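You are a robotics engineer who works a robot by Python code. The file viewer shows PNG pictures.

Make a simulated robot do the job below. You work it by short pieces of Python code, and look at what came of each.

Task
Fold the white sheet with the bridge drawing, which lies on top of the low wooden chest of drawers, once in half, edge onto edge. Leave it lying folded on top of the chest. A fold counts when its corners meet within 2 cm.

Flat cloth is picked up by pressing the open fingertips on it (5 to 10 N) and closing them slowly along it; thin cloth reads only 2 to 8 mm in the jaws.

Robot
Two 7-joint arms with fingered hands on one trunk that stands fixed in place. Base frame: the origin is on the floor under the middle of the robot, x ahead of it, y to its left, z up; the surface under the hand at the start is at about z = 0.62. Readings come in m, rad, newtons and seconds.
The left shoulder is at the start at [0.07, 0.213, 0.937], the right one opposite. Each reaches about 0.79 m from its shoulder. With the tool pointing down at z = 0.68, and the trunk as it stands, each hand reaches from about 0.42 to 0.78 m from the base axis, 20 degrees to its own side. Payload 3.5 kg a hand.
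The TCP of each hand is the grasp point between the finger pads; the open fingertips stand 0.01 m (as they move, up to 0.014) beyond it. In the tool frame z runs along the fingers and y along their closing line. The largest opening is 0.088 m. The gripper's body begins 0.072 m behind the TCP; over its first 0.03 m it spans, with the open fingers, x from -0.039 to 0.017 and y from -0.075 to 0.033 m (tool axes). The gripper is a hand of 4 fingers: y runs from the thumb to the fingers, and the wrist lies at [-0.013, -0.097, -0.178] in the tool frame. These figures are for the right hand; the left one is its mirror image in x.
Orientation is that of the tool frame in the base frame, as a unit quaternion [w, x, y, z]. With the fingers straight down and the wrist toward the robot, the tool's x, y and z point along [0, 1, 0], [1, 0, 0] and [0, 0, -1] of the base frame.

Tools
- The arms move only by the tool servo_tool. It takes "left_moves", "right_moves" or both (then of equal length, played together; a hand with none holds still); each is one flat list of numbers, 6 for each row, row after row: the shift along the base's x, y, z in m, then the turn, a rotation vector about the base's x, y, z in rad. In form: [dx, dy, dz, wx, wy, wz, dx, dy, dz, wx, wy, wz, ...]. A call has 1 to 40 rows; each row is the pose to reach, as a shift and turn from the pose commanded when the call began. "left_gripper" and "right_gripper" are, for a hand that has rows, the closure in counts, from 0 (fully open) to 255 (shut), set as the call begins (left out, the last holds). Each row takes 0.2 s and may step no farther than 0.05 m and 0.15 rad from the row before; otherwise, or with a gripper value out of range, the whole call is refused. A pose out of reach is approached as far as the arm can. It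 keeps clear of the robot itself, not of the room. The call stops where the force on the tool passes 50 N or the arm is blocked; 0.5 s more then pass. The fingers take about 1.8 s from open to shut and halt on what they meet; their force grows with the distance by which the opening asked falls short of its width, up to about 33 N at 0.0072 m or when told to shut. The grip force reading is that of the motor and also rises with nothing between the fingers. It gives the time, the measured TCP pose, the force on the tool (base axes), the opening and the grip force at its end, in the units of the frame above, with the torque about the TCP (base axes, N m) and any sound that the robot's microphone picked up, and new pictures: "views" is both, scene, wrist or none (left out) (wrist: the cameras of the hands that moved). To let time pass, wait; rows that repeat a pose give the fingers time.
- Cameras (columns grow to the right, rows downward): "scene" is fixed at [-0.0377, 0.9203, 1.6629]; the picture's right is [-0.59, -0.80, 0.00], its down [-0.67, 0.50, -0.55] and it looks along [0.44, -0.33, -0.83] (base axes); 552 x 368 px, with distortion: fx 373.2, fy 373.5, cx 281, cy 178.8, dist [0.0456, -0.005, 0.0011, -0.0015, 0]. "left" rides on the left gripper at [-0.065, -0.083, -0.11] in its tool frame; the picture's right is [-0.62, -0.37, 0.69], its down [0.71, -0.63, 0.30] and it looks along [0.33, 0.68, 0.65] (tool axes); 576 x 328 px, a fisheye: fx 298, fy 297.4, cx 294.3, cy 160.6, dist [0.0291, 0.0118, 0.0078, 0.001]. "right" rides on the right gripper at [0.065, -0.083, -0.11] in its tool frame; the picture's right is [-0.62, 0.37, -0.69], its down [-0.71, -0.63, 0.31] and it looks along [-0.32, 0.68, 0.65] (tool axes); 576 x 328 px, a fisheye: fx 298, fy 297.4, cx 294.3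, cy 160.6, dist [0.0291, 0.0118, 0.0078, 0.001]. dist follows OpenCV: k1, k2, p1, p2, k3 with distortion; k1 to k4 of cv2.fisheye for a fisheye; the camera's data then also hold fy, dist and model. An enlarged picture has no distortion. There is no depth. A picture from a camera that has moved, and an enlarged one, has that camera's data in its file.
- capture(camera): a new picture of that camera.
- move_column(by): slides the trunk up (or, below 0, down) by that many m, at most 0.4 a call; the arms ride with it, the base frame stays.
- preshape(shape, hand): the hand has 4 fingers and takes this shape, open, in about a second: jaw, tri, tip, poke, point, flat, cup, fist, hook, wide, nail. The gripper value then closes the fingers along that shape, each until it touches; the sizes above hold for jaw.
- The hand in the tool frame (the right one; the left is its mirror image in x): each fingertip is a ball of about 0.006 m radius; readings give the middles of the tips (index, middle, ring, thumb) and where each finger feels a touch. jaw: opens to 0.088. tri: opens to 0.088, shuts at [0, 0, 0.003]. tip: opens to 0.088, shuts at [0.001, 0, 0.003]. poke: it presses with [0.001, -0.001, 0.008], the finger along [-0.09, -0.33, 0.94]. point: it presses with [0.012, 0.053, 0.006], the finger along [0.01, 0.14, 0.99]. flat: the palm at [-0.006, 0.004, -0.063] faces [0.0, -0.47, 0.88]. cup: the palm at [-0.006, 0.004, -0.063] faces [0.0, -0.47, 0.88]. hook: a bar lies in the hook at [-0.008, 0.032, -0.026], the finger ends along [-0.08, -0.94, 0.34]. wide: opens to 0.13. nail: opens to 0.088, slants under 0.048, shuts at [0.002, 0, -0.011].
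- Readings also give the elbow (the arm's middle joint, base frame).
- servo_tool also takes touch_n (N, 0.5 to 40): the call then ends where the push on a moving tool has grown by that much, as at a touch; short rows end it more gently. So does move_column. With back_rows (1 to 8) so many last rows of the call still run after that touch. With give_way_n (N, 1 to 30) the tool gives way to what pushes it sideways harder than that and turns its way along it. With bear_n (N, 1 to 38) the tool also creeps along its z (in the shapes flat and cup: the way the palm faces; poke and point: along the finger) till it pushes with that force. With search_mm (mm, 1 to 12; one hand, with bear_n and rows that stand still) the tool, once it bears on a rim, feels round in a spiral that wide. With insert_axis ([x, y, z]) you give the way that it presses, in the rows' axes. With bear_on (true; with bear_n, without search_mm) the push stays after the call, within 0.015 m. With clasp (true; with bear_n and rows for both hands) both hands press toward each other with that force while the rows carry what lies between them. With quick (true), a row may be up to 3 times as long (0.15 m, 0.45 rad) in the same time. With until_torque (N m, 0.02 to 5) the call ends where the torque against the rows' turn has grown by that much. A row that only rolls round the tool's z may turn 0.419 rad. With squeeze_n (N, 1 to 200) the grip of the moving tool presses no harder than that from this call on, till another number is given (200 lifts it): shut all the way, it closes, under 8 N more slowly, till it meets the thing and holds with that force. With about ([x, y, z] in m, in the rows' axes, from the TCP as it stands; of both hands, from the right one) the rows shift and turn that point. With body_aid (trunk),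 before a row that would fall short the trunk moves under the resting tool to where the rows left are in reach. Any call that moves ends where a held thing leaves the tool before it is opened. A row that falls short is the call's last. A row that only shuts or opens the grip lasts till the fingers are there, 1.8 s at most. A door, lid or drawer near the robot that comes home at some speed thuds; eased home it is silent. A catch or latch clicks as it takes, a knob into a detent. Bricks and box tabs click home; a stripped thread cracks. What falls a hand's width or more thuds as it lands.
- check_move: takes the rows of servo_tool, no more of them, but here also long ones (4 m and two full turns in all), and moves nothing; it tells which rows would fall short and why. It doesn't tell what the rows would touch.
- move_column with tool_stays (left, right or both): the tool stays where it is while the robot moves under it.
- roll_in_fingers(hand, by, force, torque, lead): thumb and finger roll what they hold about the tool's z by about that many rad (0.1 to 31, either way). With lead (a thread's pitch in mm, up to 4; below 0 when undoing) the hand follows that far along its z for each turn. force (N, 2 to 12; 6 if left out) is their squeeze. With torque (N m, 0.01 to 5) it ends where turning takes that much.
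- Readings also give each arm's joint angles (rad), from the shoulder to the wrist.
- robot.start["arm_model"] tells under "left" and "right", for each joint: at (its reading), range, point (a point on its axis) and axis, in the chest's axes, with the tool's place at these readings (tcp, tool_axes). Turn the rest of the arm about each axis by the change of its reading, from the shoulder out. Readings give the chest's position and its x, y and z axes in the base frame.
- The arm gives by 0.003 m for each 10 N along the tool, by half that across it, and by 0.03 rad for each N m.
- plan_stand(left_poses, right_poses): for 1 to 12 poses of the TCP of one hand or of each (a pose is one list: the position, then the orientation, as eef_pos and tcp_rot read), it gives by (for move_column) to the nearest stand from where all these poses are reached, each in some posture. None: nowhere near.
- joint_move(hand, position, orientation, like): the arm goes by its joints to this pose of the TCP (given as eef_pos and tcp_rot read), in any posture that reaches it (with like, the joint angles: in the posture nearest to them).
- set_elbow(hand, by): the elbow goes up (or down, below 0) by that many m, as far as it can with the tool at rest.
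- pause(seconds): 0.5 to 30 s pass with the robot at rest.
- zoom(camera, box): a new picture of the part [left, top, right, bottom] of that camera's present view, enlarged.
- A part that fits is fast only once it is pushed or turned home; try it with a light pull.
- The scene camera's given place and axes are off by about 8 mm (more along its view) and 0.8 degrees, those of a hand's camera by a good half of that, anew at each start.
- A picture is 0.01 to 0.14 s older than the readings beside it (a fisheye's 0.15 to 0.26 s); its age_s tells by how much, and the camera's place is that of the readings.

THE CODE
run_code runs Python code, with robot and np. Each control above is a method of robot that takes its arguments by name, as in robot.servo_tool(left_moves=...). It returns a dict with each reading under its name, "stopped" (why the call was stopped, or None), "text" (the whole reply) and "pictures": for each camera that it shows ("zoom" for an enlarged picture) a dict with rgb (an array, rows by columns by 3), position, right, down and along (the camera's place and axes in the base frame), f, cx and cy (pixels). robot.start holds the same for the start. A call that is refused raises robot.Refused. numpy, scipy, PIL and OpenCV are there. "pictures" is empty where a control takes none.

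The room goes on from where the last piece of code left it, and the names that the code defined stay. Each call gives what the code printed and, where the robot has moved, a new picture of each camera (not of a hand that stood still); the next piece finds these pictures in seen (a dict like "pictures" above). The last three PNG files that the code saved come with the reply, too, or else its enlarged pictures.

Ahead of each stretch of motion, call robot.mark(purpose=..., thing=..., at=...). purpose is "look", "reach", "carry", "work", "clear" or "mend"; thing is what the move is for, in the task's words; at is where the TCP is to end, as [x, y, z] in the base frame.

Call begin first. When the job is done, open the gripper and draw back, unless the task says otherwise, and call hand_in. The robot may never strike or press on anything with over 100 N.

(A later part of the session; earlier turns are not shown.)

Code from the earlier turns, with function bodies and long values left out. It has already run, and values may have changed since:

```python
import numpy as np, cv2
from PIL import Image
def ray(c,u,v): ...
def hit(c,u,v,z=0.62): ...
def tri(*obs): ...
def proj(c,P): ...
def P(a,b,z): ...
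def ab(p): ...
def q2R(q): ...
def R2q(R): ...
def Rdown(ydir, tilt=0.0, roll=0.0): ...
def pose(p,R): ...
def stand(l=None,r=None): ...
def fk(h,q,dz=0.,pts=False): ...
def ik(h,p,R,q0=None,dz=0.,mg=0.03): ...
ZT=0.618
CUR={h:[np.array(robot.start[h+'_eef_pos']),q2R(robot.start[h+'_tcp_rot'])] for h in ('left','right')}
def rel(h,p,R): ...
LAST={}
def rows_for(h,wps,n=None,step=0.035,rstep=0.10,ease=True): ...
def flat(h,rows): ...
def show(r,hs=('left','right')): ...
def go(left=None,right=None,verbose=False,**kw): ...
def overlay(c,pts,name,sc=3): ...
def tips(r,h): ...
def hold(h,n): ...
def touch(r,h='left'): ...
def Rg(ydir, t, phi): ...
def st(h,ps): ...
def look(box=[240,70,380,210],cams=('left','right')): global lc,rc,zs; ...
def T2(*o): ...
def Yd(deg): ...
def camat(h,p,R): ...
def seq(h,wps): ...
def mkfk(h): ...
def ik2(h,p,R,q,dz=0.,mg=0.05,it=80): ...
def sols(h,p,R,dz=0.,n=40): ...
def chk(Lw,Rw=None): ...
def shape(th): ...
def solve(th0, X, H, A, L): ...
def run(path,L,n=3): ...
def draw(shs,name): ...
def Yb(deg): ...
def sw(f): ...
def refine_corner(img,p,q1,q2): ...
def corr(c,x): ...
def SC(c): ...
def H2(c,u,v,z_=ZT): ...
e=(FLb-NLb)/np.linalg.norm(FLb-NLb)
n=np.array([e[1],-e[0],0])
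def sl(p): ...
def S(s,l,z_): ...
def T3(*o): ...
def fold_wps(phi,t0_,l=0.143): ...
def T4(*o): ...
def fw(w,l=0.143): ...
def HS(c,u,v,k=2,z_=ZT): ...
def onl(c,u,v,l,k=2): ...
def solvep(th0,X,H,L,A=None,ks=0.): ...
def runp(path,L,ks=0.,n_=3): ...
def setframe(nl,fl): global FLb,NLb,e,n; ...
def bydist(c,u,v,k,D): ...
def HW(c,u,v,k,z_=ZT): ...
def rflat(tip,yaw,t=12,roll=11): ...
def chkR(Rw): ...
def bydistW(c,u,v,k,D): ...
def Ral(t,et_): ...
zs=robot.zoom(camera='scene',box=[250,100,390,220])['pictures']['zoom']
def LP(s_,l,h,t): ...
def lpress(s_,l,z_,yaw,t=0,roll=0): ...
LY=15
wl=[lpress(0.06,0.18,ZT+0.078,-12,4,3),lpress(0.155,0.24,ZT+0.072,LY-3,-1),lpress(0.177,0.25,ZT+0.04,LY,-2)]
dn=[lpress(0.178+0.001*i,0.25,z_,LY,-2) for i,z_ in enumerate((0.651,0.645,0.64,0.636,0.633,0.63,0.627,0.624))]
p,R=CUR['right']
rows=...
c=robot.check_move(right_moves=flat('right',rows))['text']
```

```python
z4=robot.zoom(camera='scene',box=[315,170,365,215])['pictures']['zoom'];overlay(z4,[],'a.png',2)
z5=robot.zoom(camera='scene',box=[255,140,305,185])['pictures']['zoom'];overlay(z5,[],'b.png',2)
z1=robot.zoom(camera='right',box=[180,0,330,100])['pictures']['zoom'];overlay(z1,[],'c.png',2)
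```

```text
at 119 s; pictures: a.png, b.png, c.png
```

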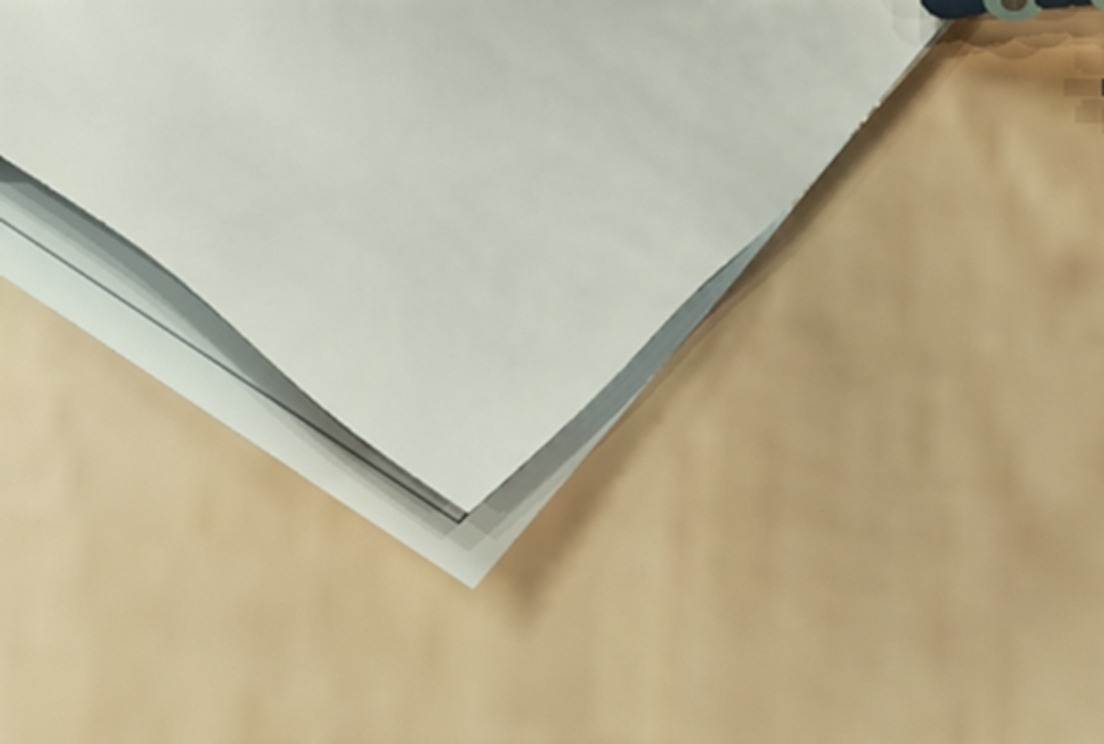

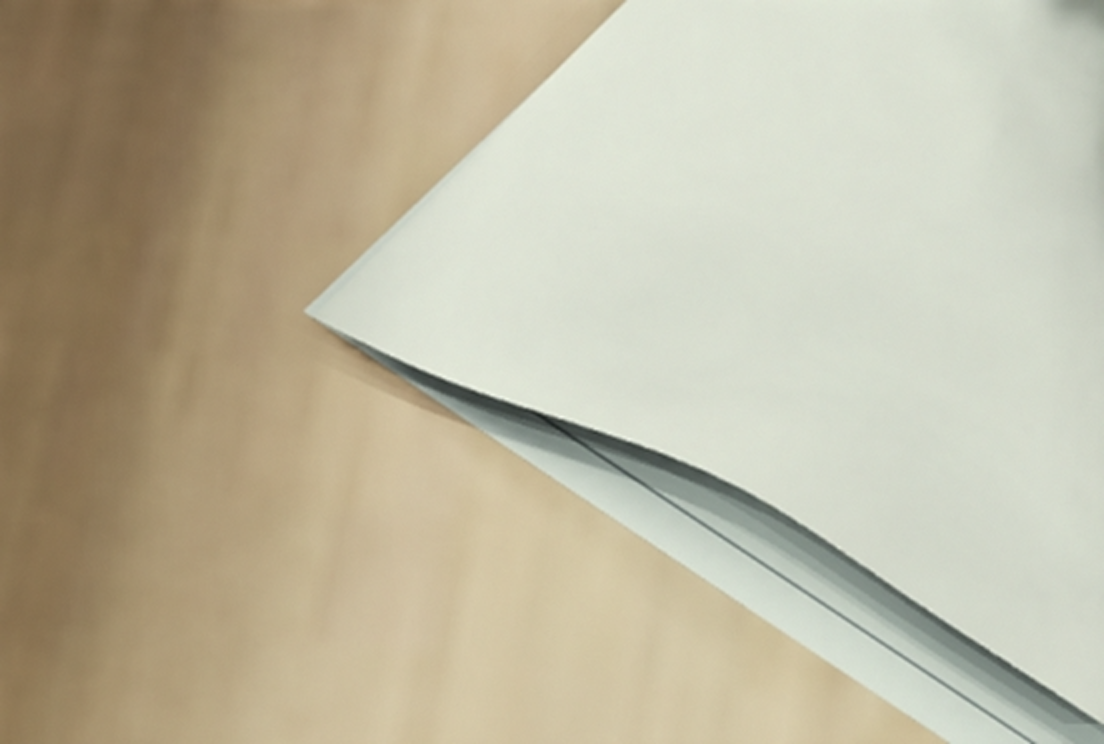

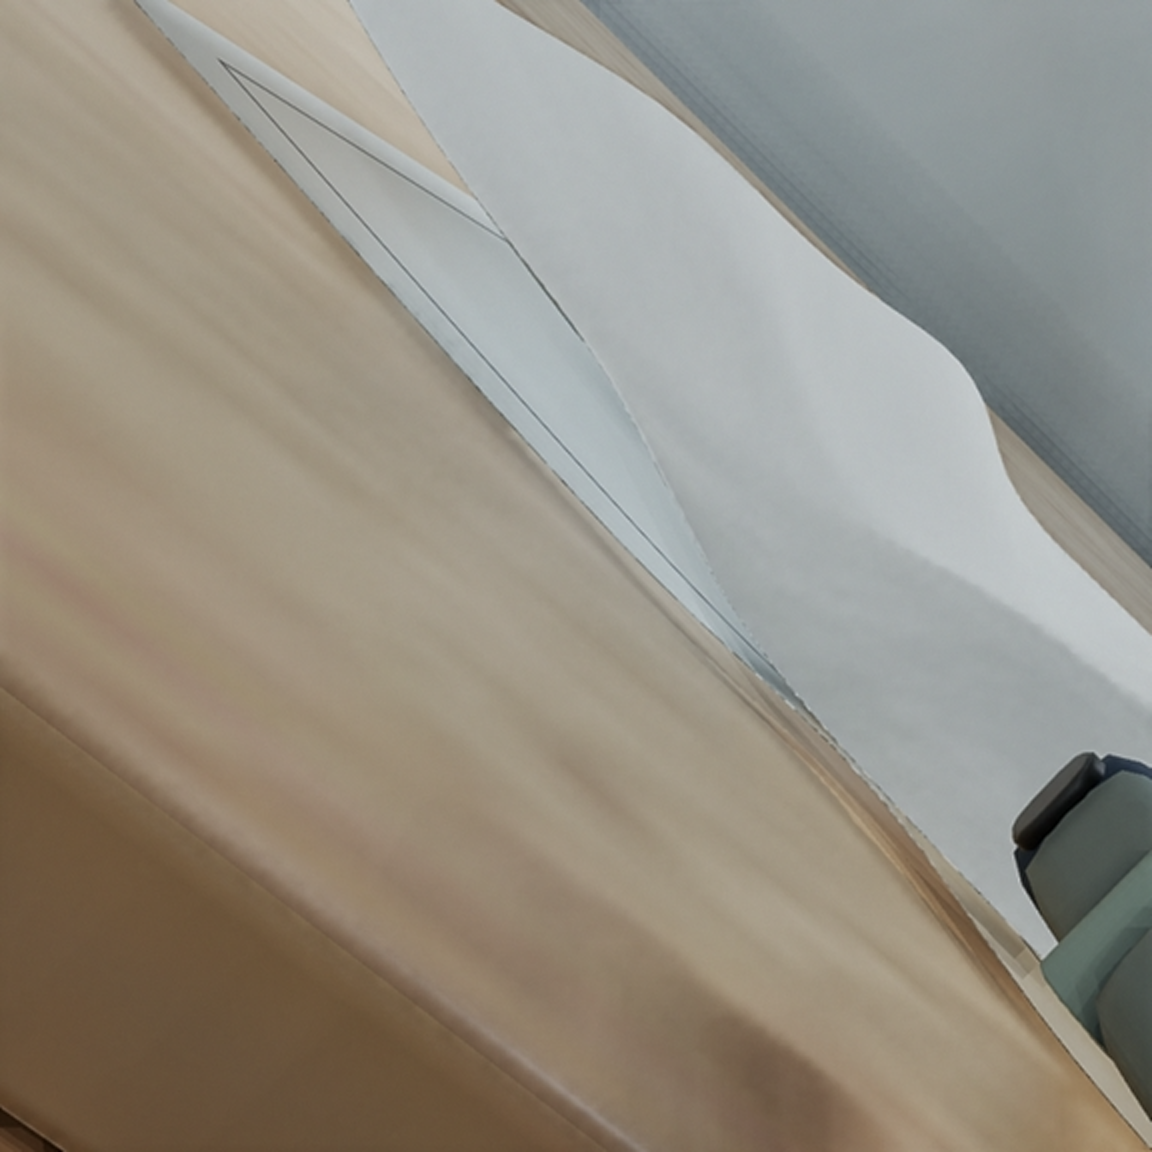

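```python
look()
print(LAST.keys() if hasattr(LAST,'keys') else LAST)
```

```text
dict_keys(['stopped', 'text', 'time', 'left_eef_pos', 'left_tcp_rot', 'left_ft_force', 'left_wrist_torque', 'left_width', 'left_grasp_force', 'left_shape', 'left_fingertips', 'left_joint angles', 'left_elbow', 'right_eef_pos', 'right_tcp_rot', 'right_ft_force', 'right_wrist_torque', 'right_width', 'right_grasp_force', 'right_shape', 'right_fingertips', 'right_joint angles', 'right_elbow', "left joints allow a turn about the tool's z of", 'trunk travel left (down, up)', 'chest position', 'chest axes', 'pictures', 'left_touch', 'stopped in row 6 (left hand)', 'left_mean force', 'right_mean force', 'stopped in row 3 (left hand)', 'stopped in row 5 (left hand)', "right joints allow a turn about the tool's z of", 'stopped in row 4 (left hand)', 'stopped in row 6 (right hand)', 'right_still pressing with', 'right_touch', 'stopped in row 9 (right hand)', 'stopped in row 8 (left hand)', 'left_still pressing with'])
at 119 s; pictures: a.png, b.png, c.png
```

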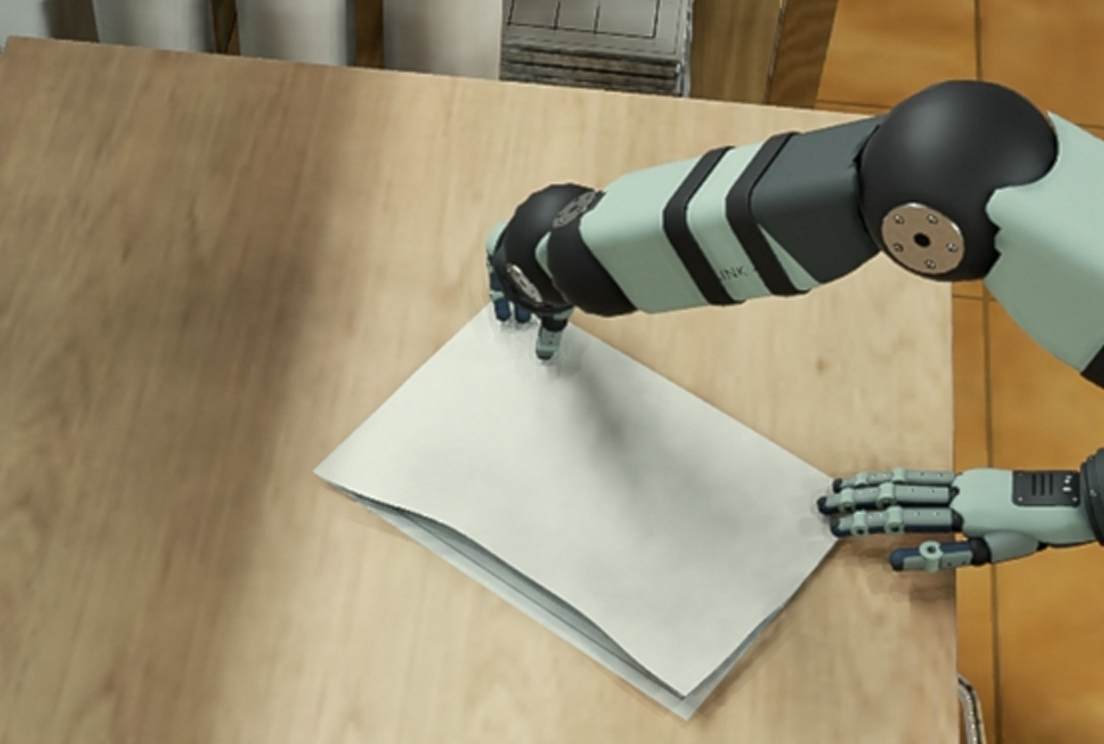

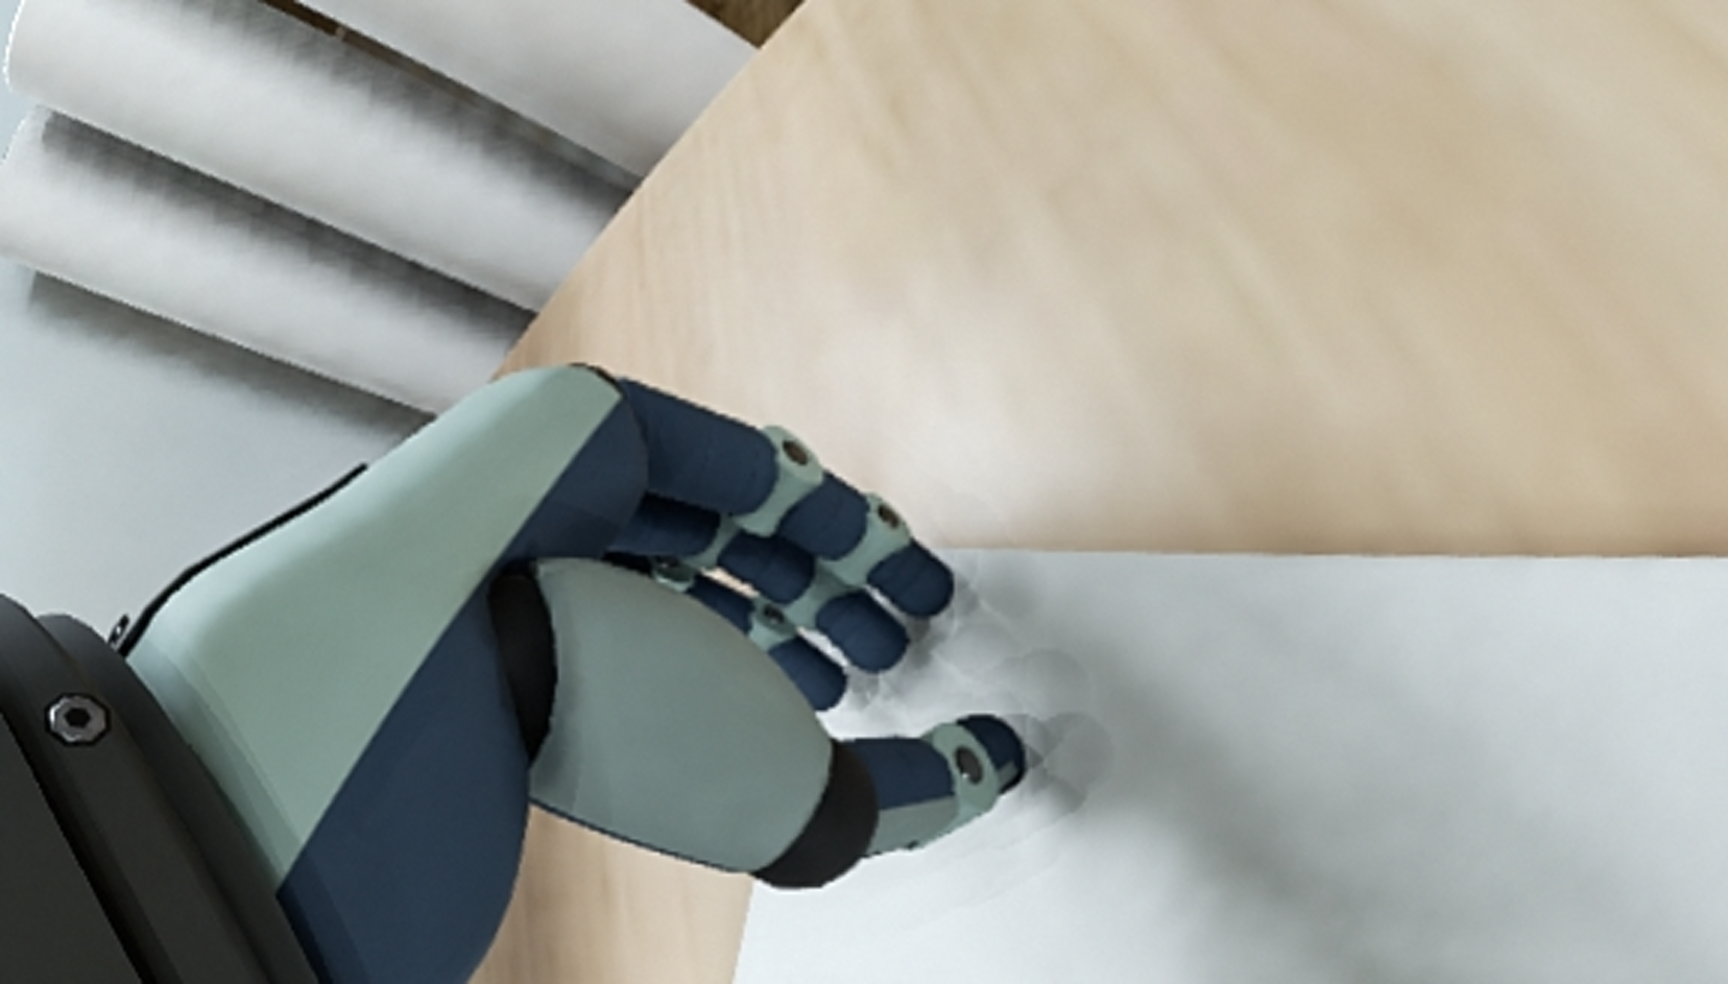

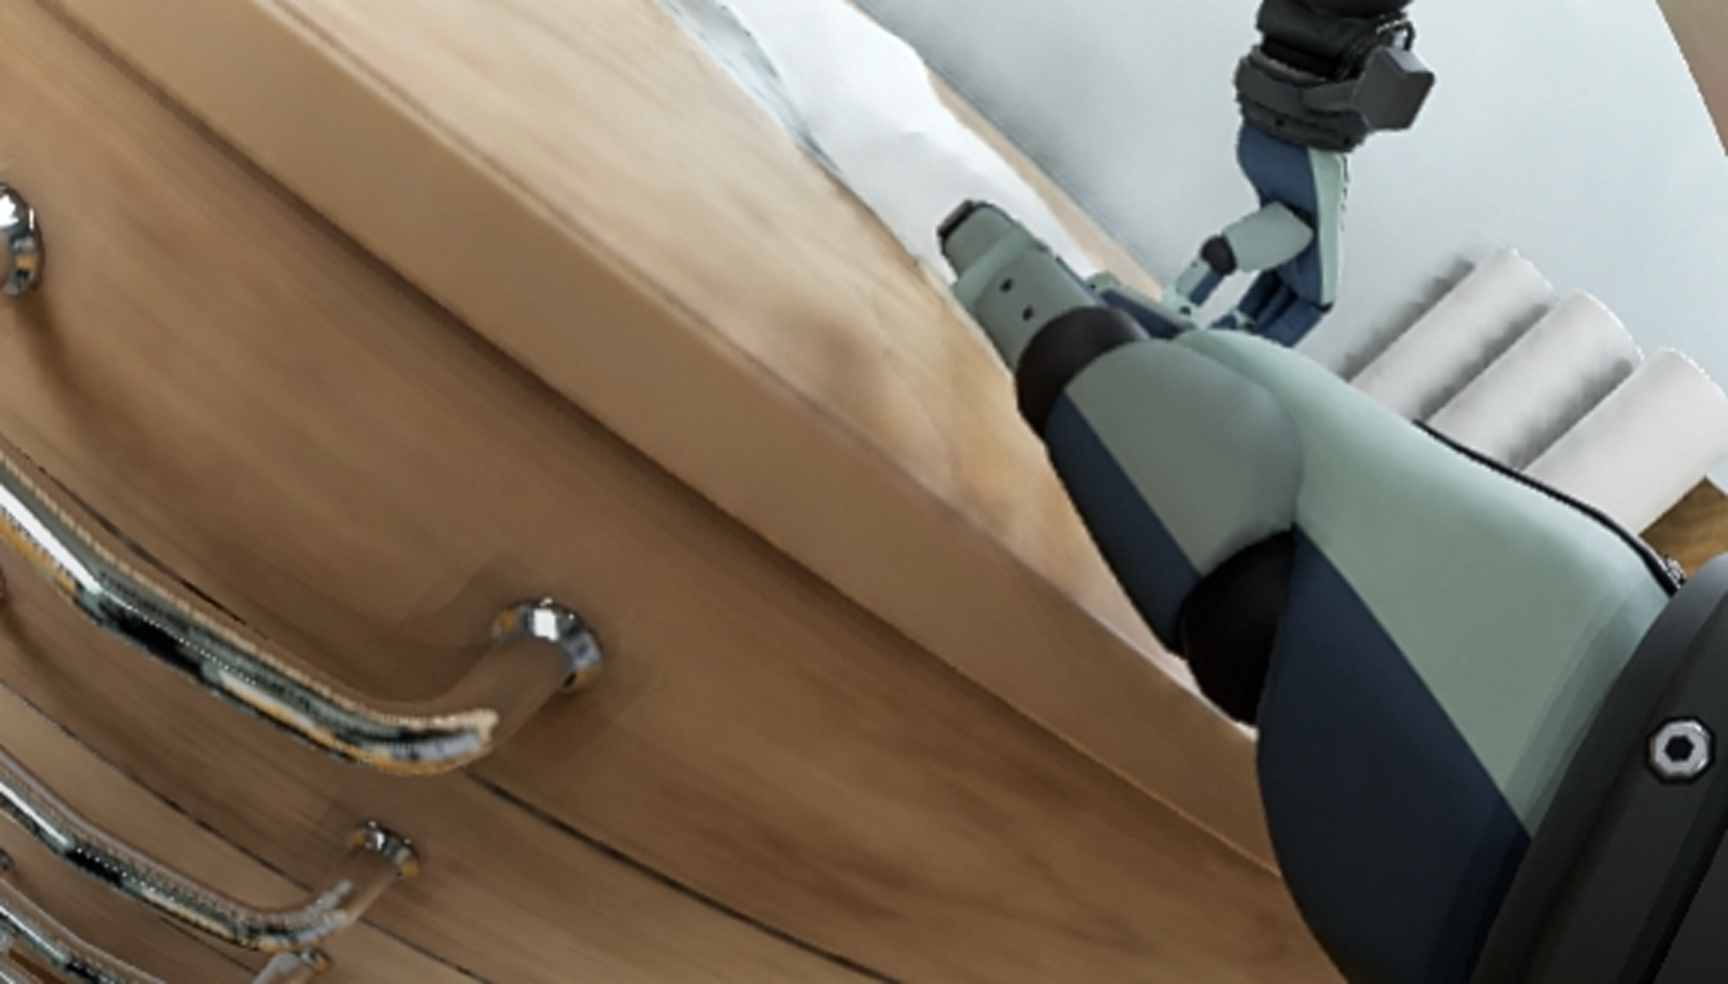

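```python
z5=robot.zoom(camera='scene',box=[274,118,346,166])['pictures']['zoom']
Image.fromarray(cv2.resize(z5['rgb'],None,fx=2.5,fy=2.5,interpolation=cv2.INTER_CUBIC)).save('a.png')
c=SC(zs)
for z_ in (0.618,0.628,0.633,0.638):
    print(z_,'flap near',HS(c,683,697,2,z_),'mid',HS(c,520,567,2,z_),HS(c,450,527,2,z_),HS(c,590,622,2,z_))
print('lower',HS(c,686,719),HS(c,314,472))
print(sl(CUR['left'][0]),sl(CUR['right'][0]))
print(robot.start['left_eef_pos'],robot.start['right_eef_pos'],sl(robot.start['left_eef_pos']),sl(robot.start['right_eef_pos']))
for yaw in (-34,-10,15,35):
    W_=[lpress(0.18,0.245,0.665,15,-2),lpress(0.045,0.11,0.675,yaw),lpress(0.035,0.11,0.63,yaw),lpress(0.035,0.06,0.66,yaw),lpress(0.035,0.03,0.63,yaw)]
    print(yaw,robot.check_move(left_moves=seq('left',W_))['text'].split('\nleft finger')[0][:500])
```

```text
0.618 flap near [0.0182 0.0012 0.618 ] mid [0.027  0.1358 0.618 ] [0.0216 0.1893 0.618 ] [0.0236 0.077  0.618 ]
0.628 flap near [ 0.0127 -0.0014  0.628 ] mid [0.0215 0.1319 0.628 ] [0.0161 0.1849 0.628 ] [0.0181 0.0736 0.628 ]
0.633 flap near [ 0.0099 -0.0027  0.633 ] mid [0.0187 0.13   0.633 ] [0.0133 0.1826 0.633 ] [0.0153 0.072  0.633 ]
0.638 flap near [ 0.0072 -0.004   0.638 ] mid [0.0159 0.128  0.638 ] [0.0106 0.1804 0.638 ] [0.0126 0.0703 0.638 ]
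lower [ 0.007  -0.0093  0.618 ] [-0.0033  0.2848  0.618 ]
[0.1874 0.2495 0.6306] [ 0.2087 -0.0586  0.5824]
[0.3838, 0.41, 0.8075] [0.4961, 0.0809, 0.845] [0.0317 0.033  0.8075] [0.3771 0.0731 0.845 ]
-34 every row is in reach
-10 every row is in reach
15 every row is in reach
35 every row is in reach
at 119 s; pictures: scene, a.png
```

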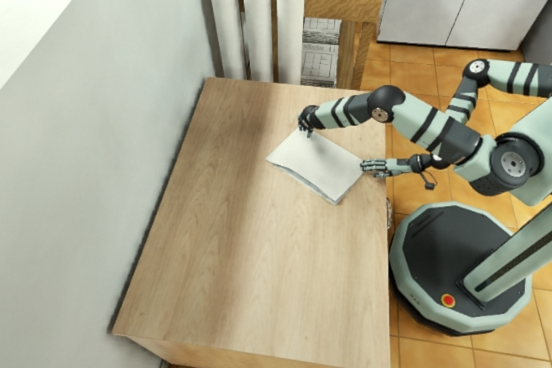

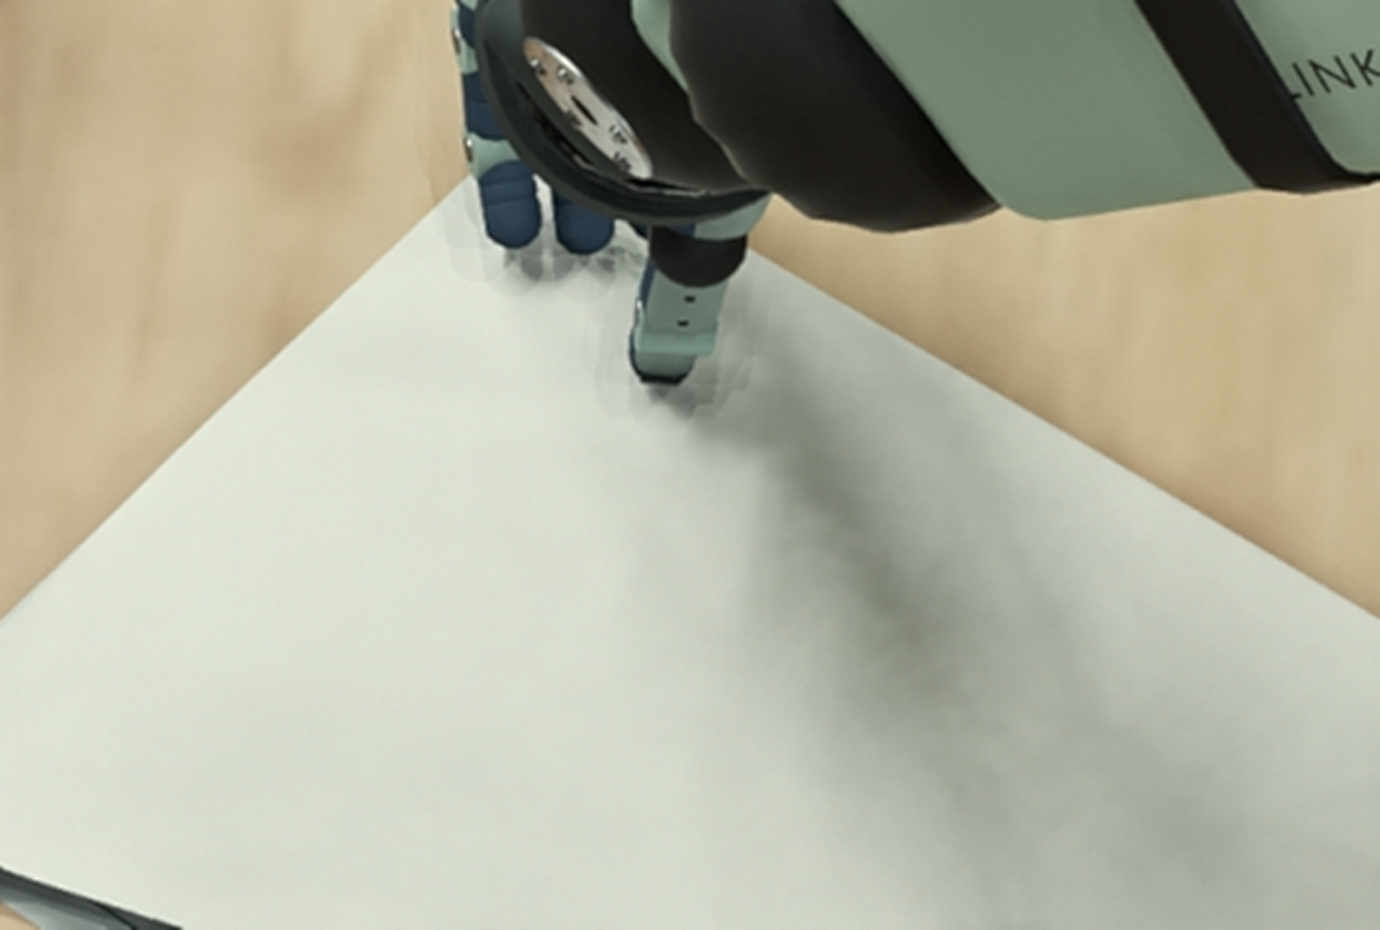

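```python
z5=robot.zoom(camera='scene',box=[262,150,352,210])['pictures']['zoom']
Image.fromarray(cv2.resize(z5['rgb'],None,fx=2.5,fy=2.5,interpolation=cv2.INTER_CUBIC)).save('a.png')
```

```text
at 119 s; pictures: a.png
```

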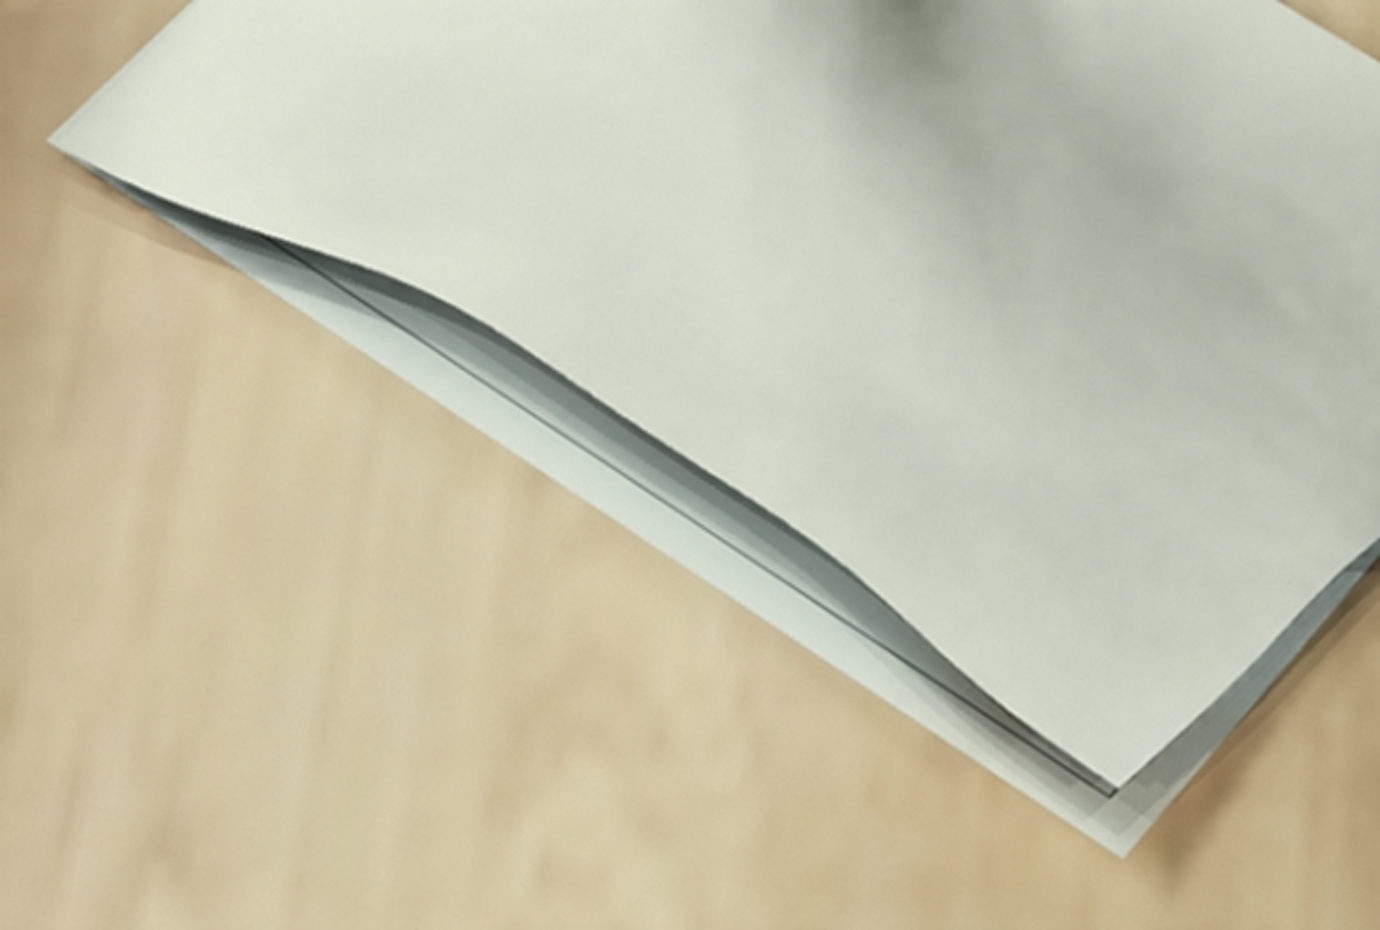

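```python
yaw=52
W_=[lpress(0.185,0.248,0.662,15,-2),lpress(0.11,0.19,0.685,34,-1),lpress(0.04,0.133,0.665,yaw)]
chk=robot.check_move(left_moves=seq('left',W_+[lpress(0.04,0.133,0.627,yaw)]))['text'].split('\nleft finger')[0]
print(chk[:600])
if chk.startswith('every'):
    robot.mark(purpose='reach',thing='arched open edge of the folded sheet',at=[float(x) for x in S(0.04,0.133,0.63)])
    # straight up first so that the opening fingers do not drag the paper
    r=go(left=rows_for('left',[lpress(0.186,0.249,0.655,15,-2)],n=2,ease=False))
    r=go(left=rows_for('left',W_[1:],step=0.03),left_gripper=0)
    look(box=[250,115,385,215])
```

```text
every row is in reach
t 119.9 stopped: None
left ab [0.2434 0.1818 0.6501] F [-0.6, 0.0, 0.4] w 0.0211 g 0.0 q [1.983, 0.34, -0.14, 1.196, -0.473, -0.3, -0.628]
t 122.5 stopped: None
left ab [0.0585 0.1682 0.6591] F [0.0, -0.3, -1.4] w 0.083 g 0.0 q [2.372, 0.494, -0.436, 1.897, -0.291, 0.22, -0.492]
at 122 s; pictures: scene, left, a.png, b.png, c.png
```

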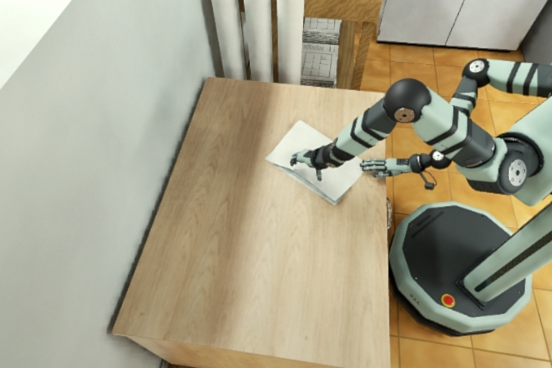

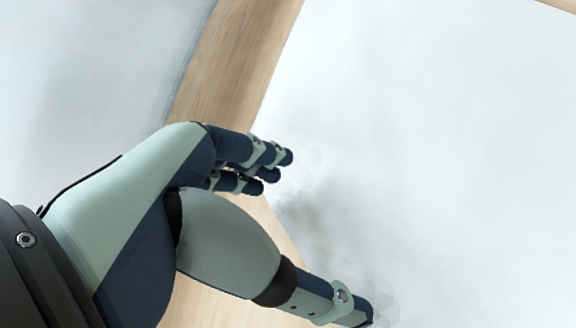

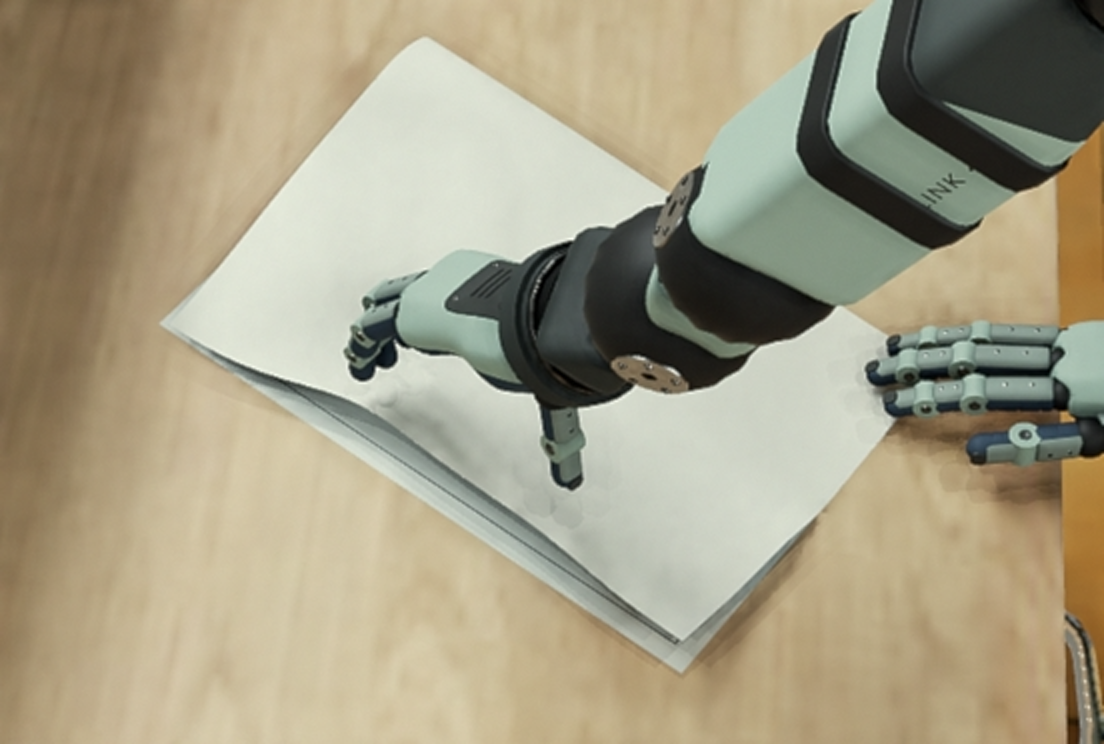

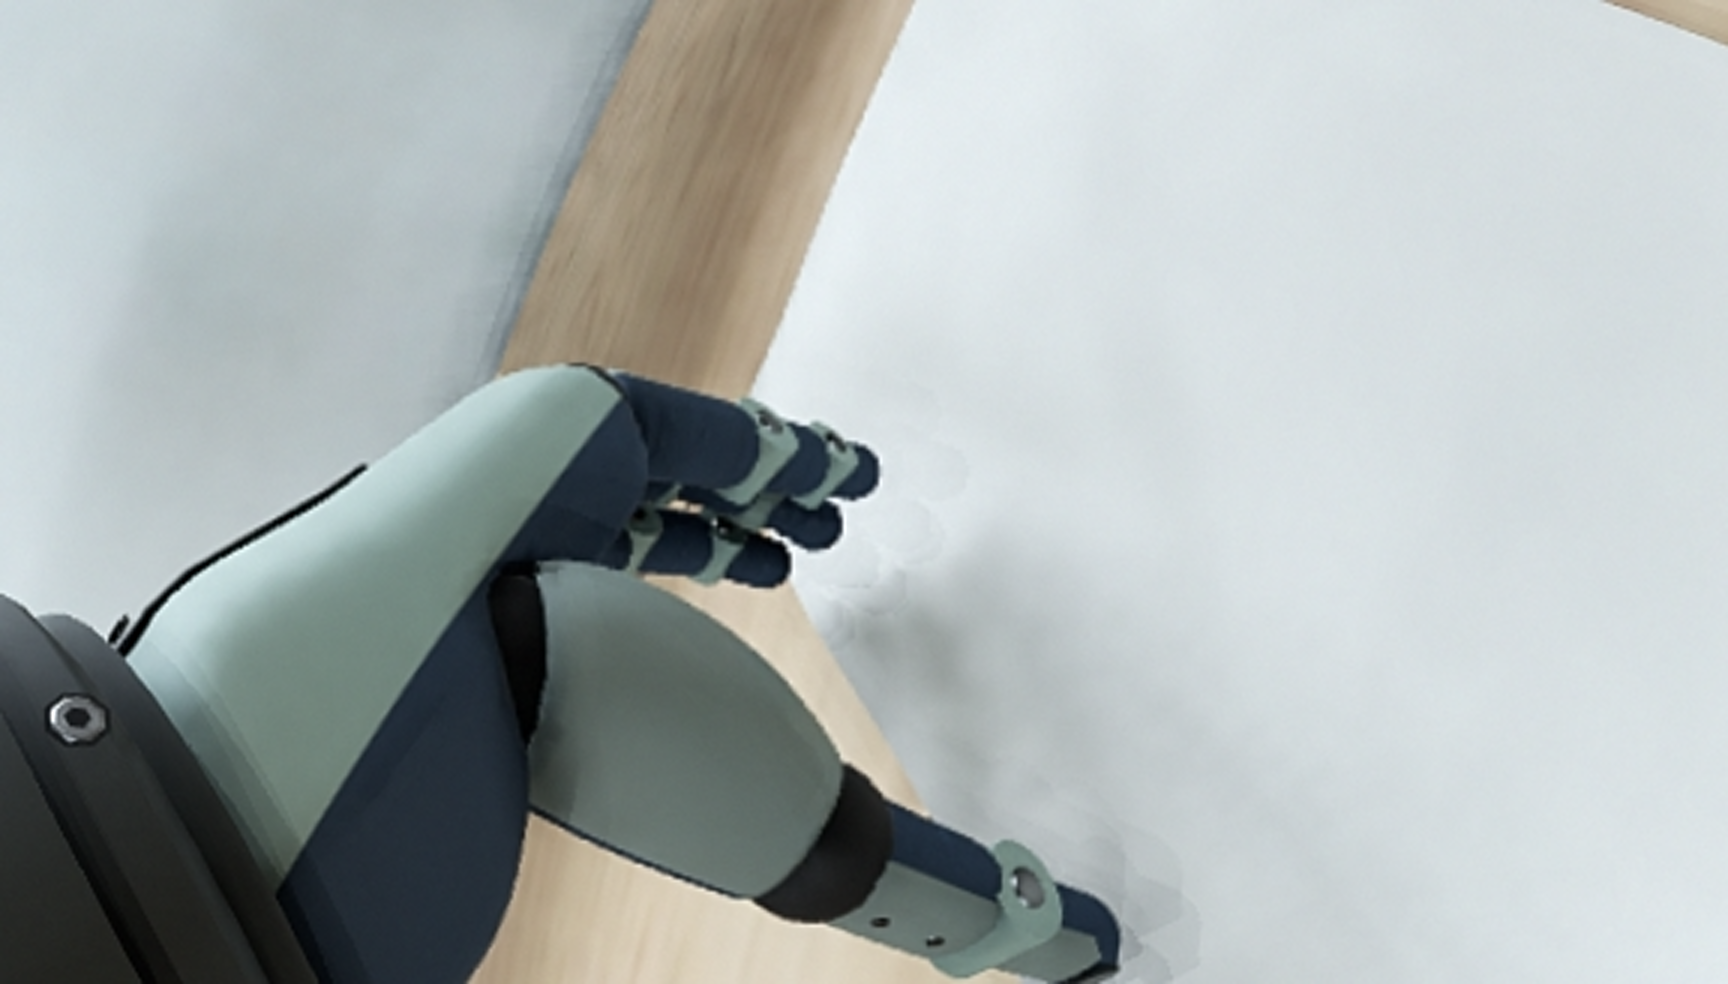

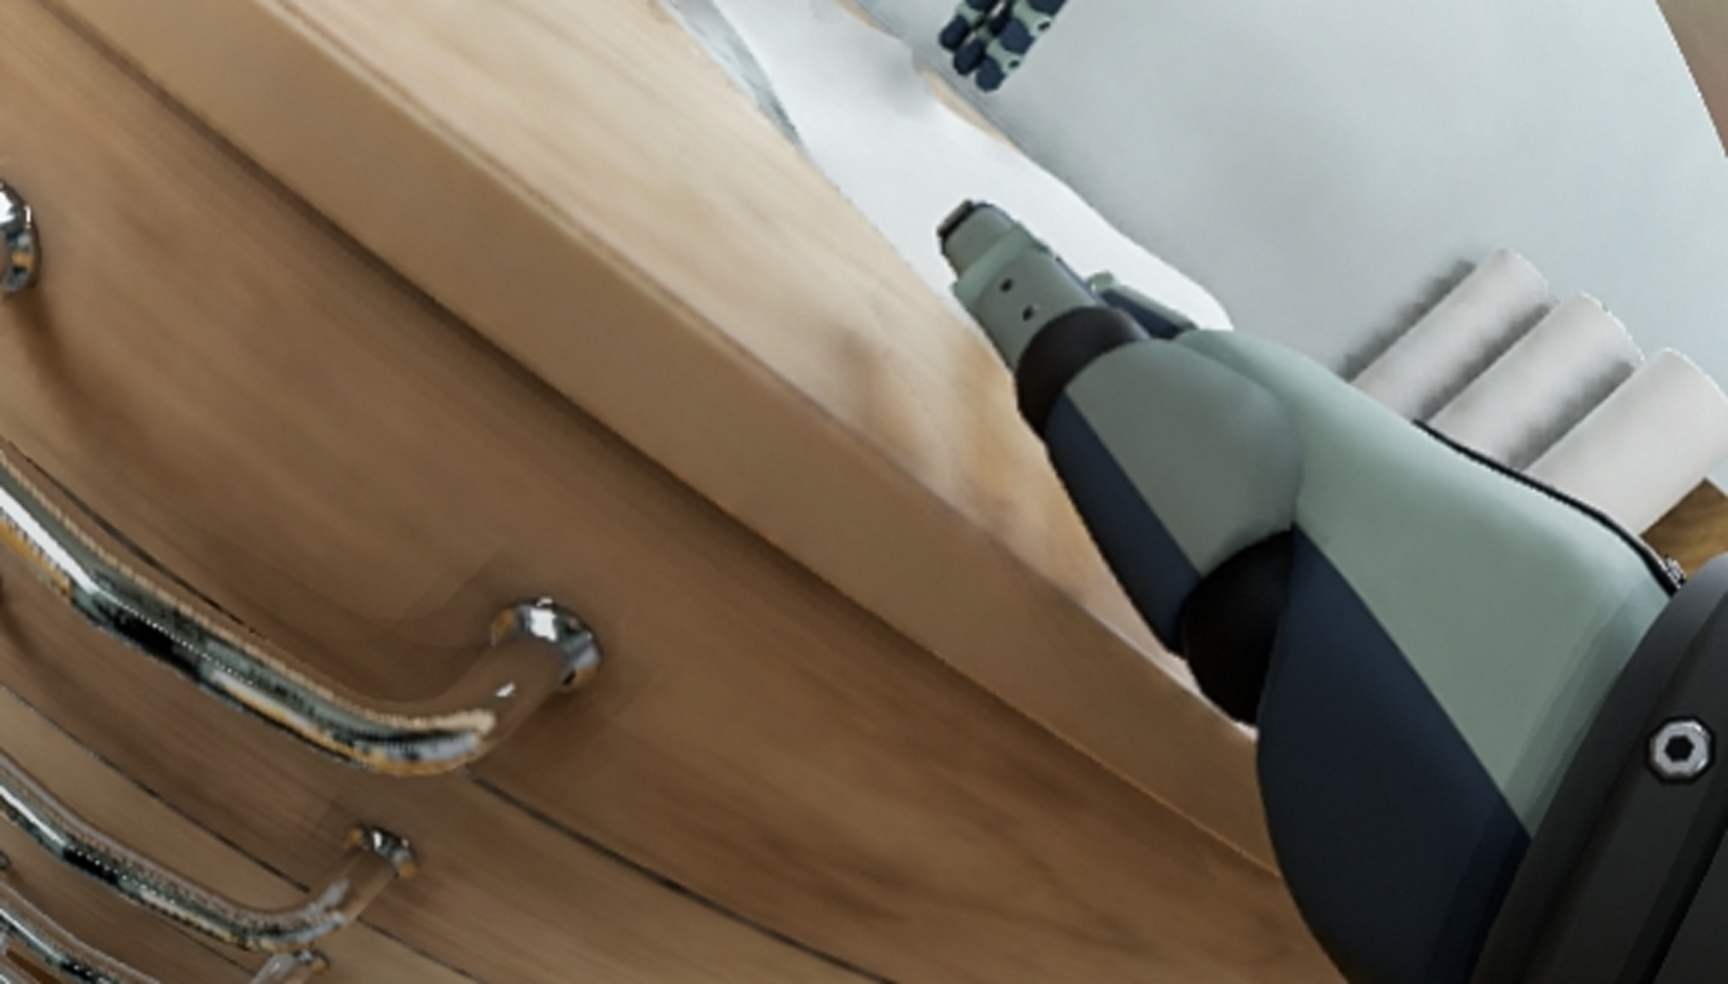

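```python
robot.mark(purpose='work',thing='press the open edge of the folded sheet flat',at=[float(x) for x in S(0.04,0.133,0.63)])
r=go(left=rows_for('left',[lpress(0.04,0.133,0.624,yaw)],n=6,ease=False),touch_n=3)
r=go(left=hold('left',3),bear_n=10,bear_on=True)
touch(r,'left');print(sl(r['left_eef_pos']),[sl(t) for t in tips(r,'left')])
look(box=[250,115,385,215])
```

```text
t 124.5 stopped: stopped in row 6 (left hand): the force on the tool changed by as much as was asked; the commanded pose now lies on the row's line, as far along as the tool got
left ab [0.0595 0.1633 0.6301] F [0.1, 0.4, 1.1] w 0.083 g 0.1 q [2.278, 0.524, -0.398, 1.873, -0.305, 0.281, -0.51]
t 125.8 stopped: None
left ab [0.0595 0.1646 0.6295] F [-2.4, 0.7, 10.4] w 0.087 g 0.1 q [2.265, 0.529, -0.393, 1.868, -0.311, 0.298, -0.513]
['left_fingertips: [[-0.0045, 0.0501, 0.0021], [0.0082, 0.0486, 0.0036], [0.0225, 0.05, 0.0], [0.0002, -0.0508, 0.0009]]']
[0.0394 0.1323 0.6295] [array([0.0475, 0.1819, 0.6282]), array([0.0347, 0.1814, 0.6268]), array([0.0206, 0.1838, 0.6305]), array([0.0354, 0.0816, 0.6277])]
at 127 s; pictures: scene, left, a.png, b.png, c.png
```

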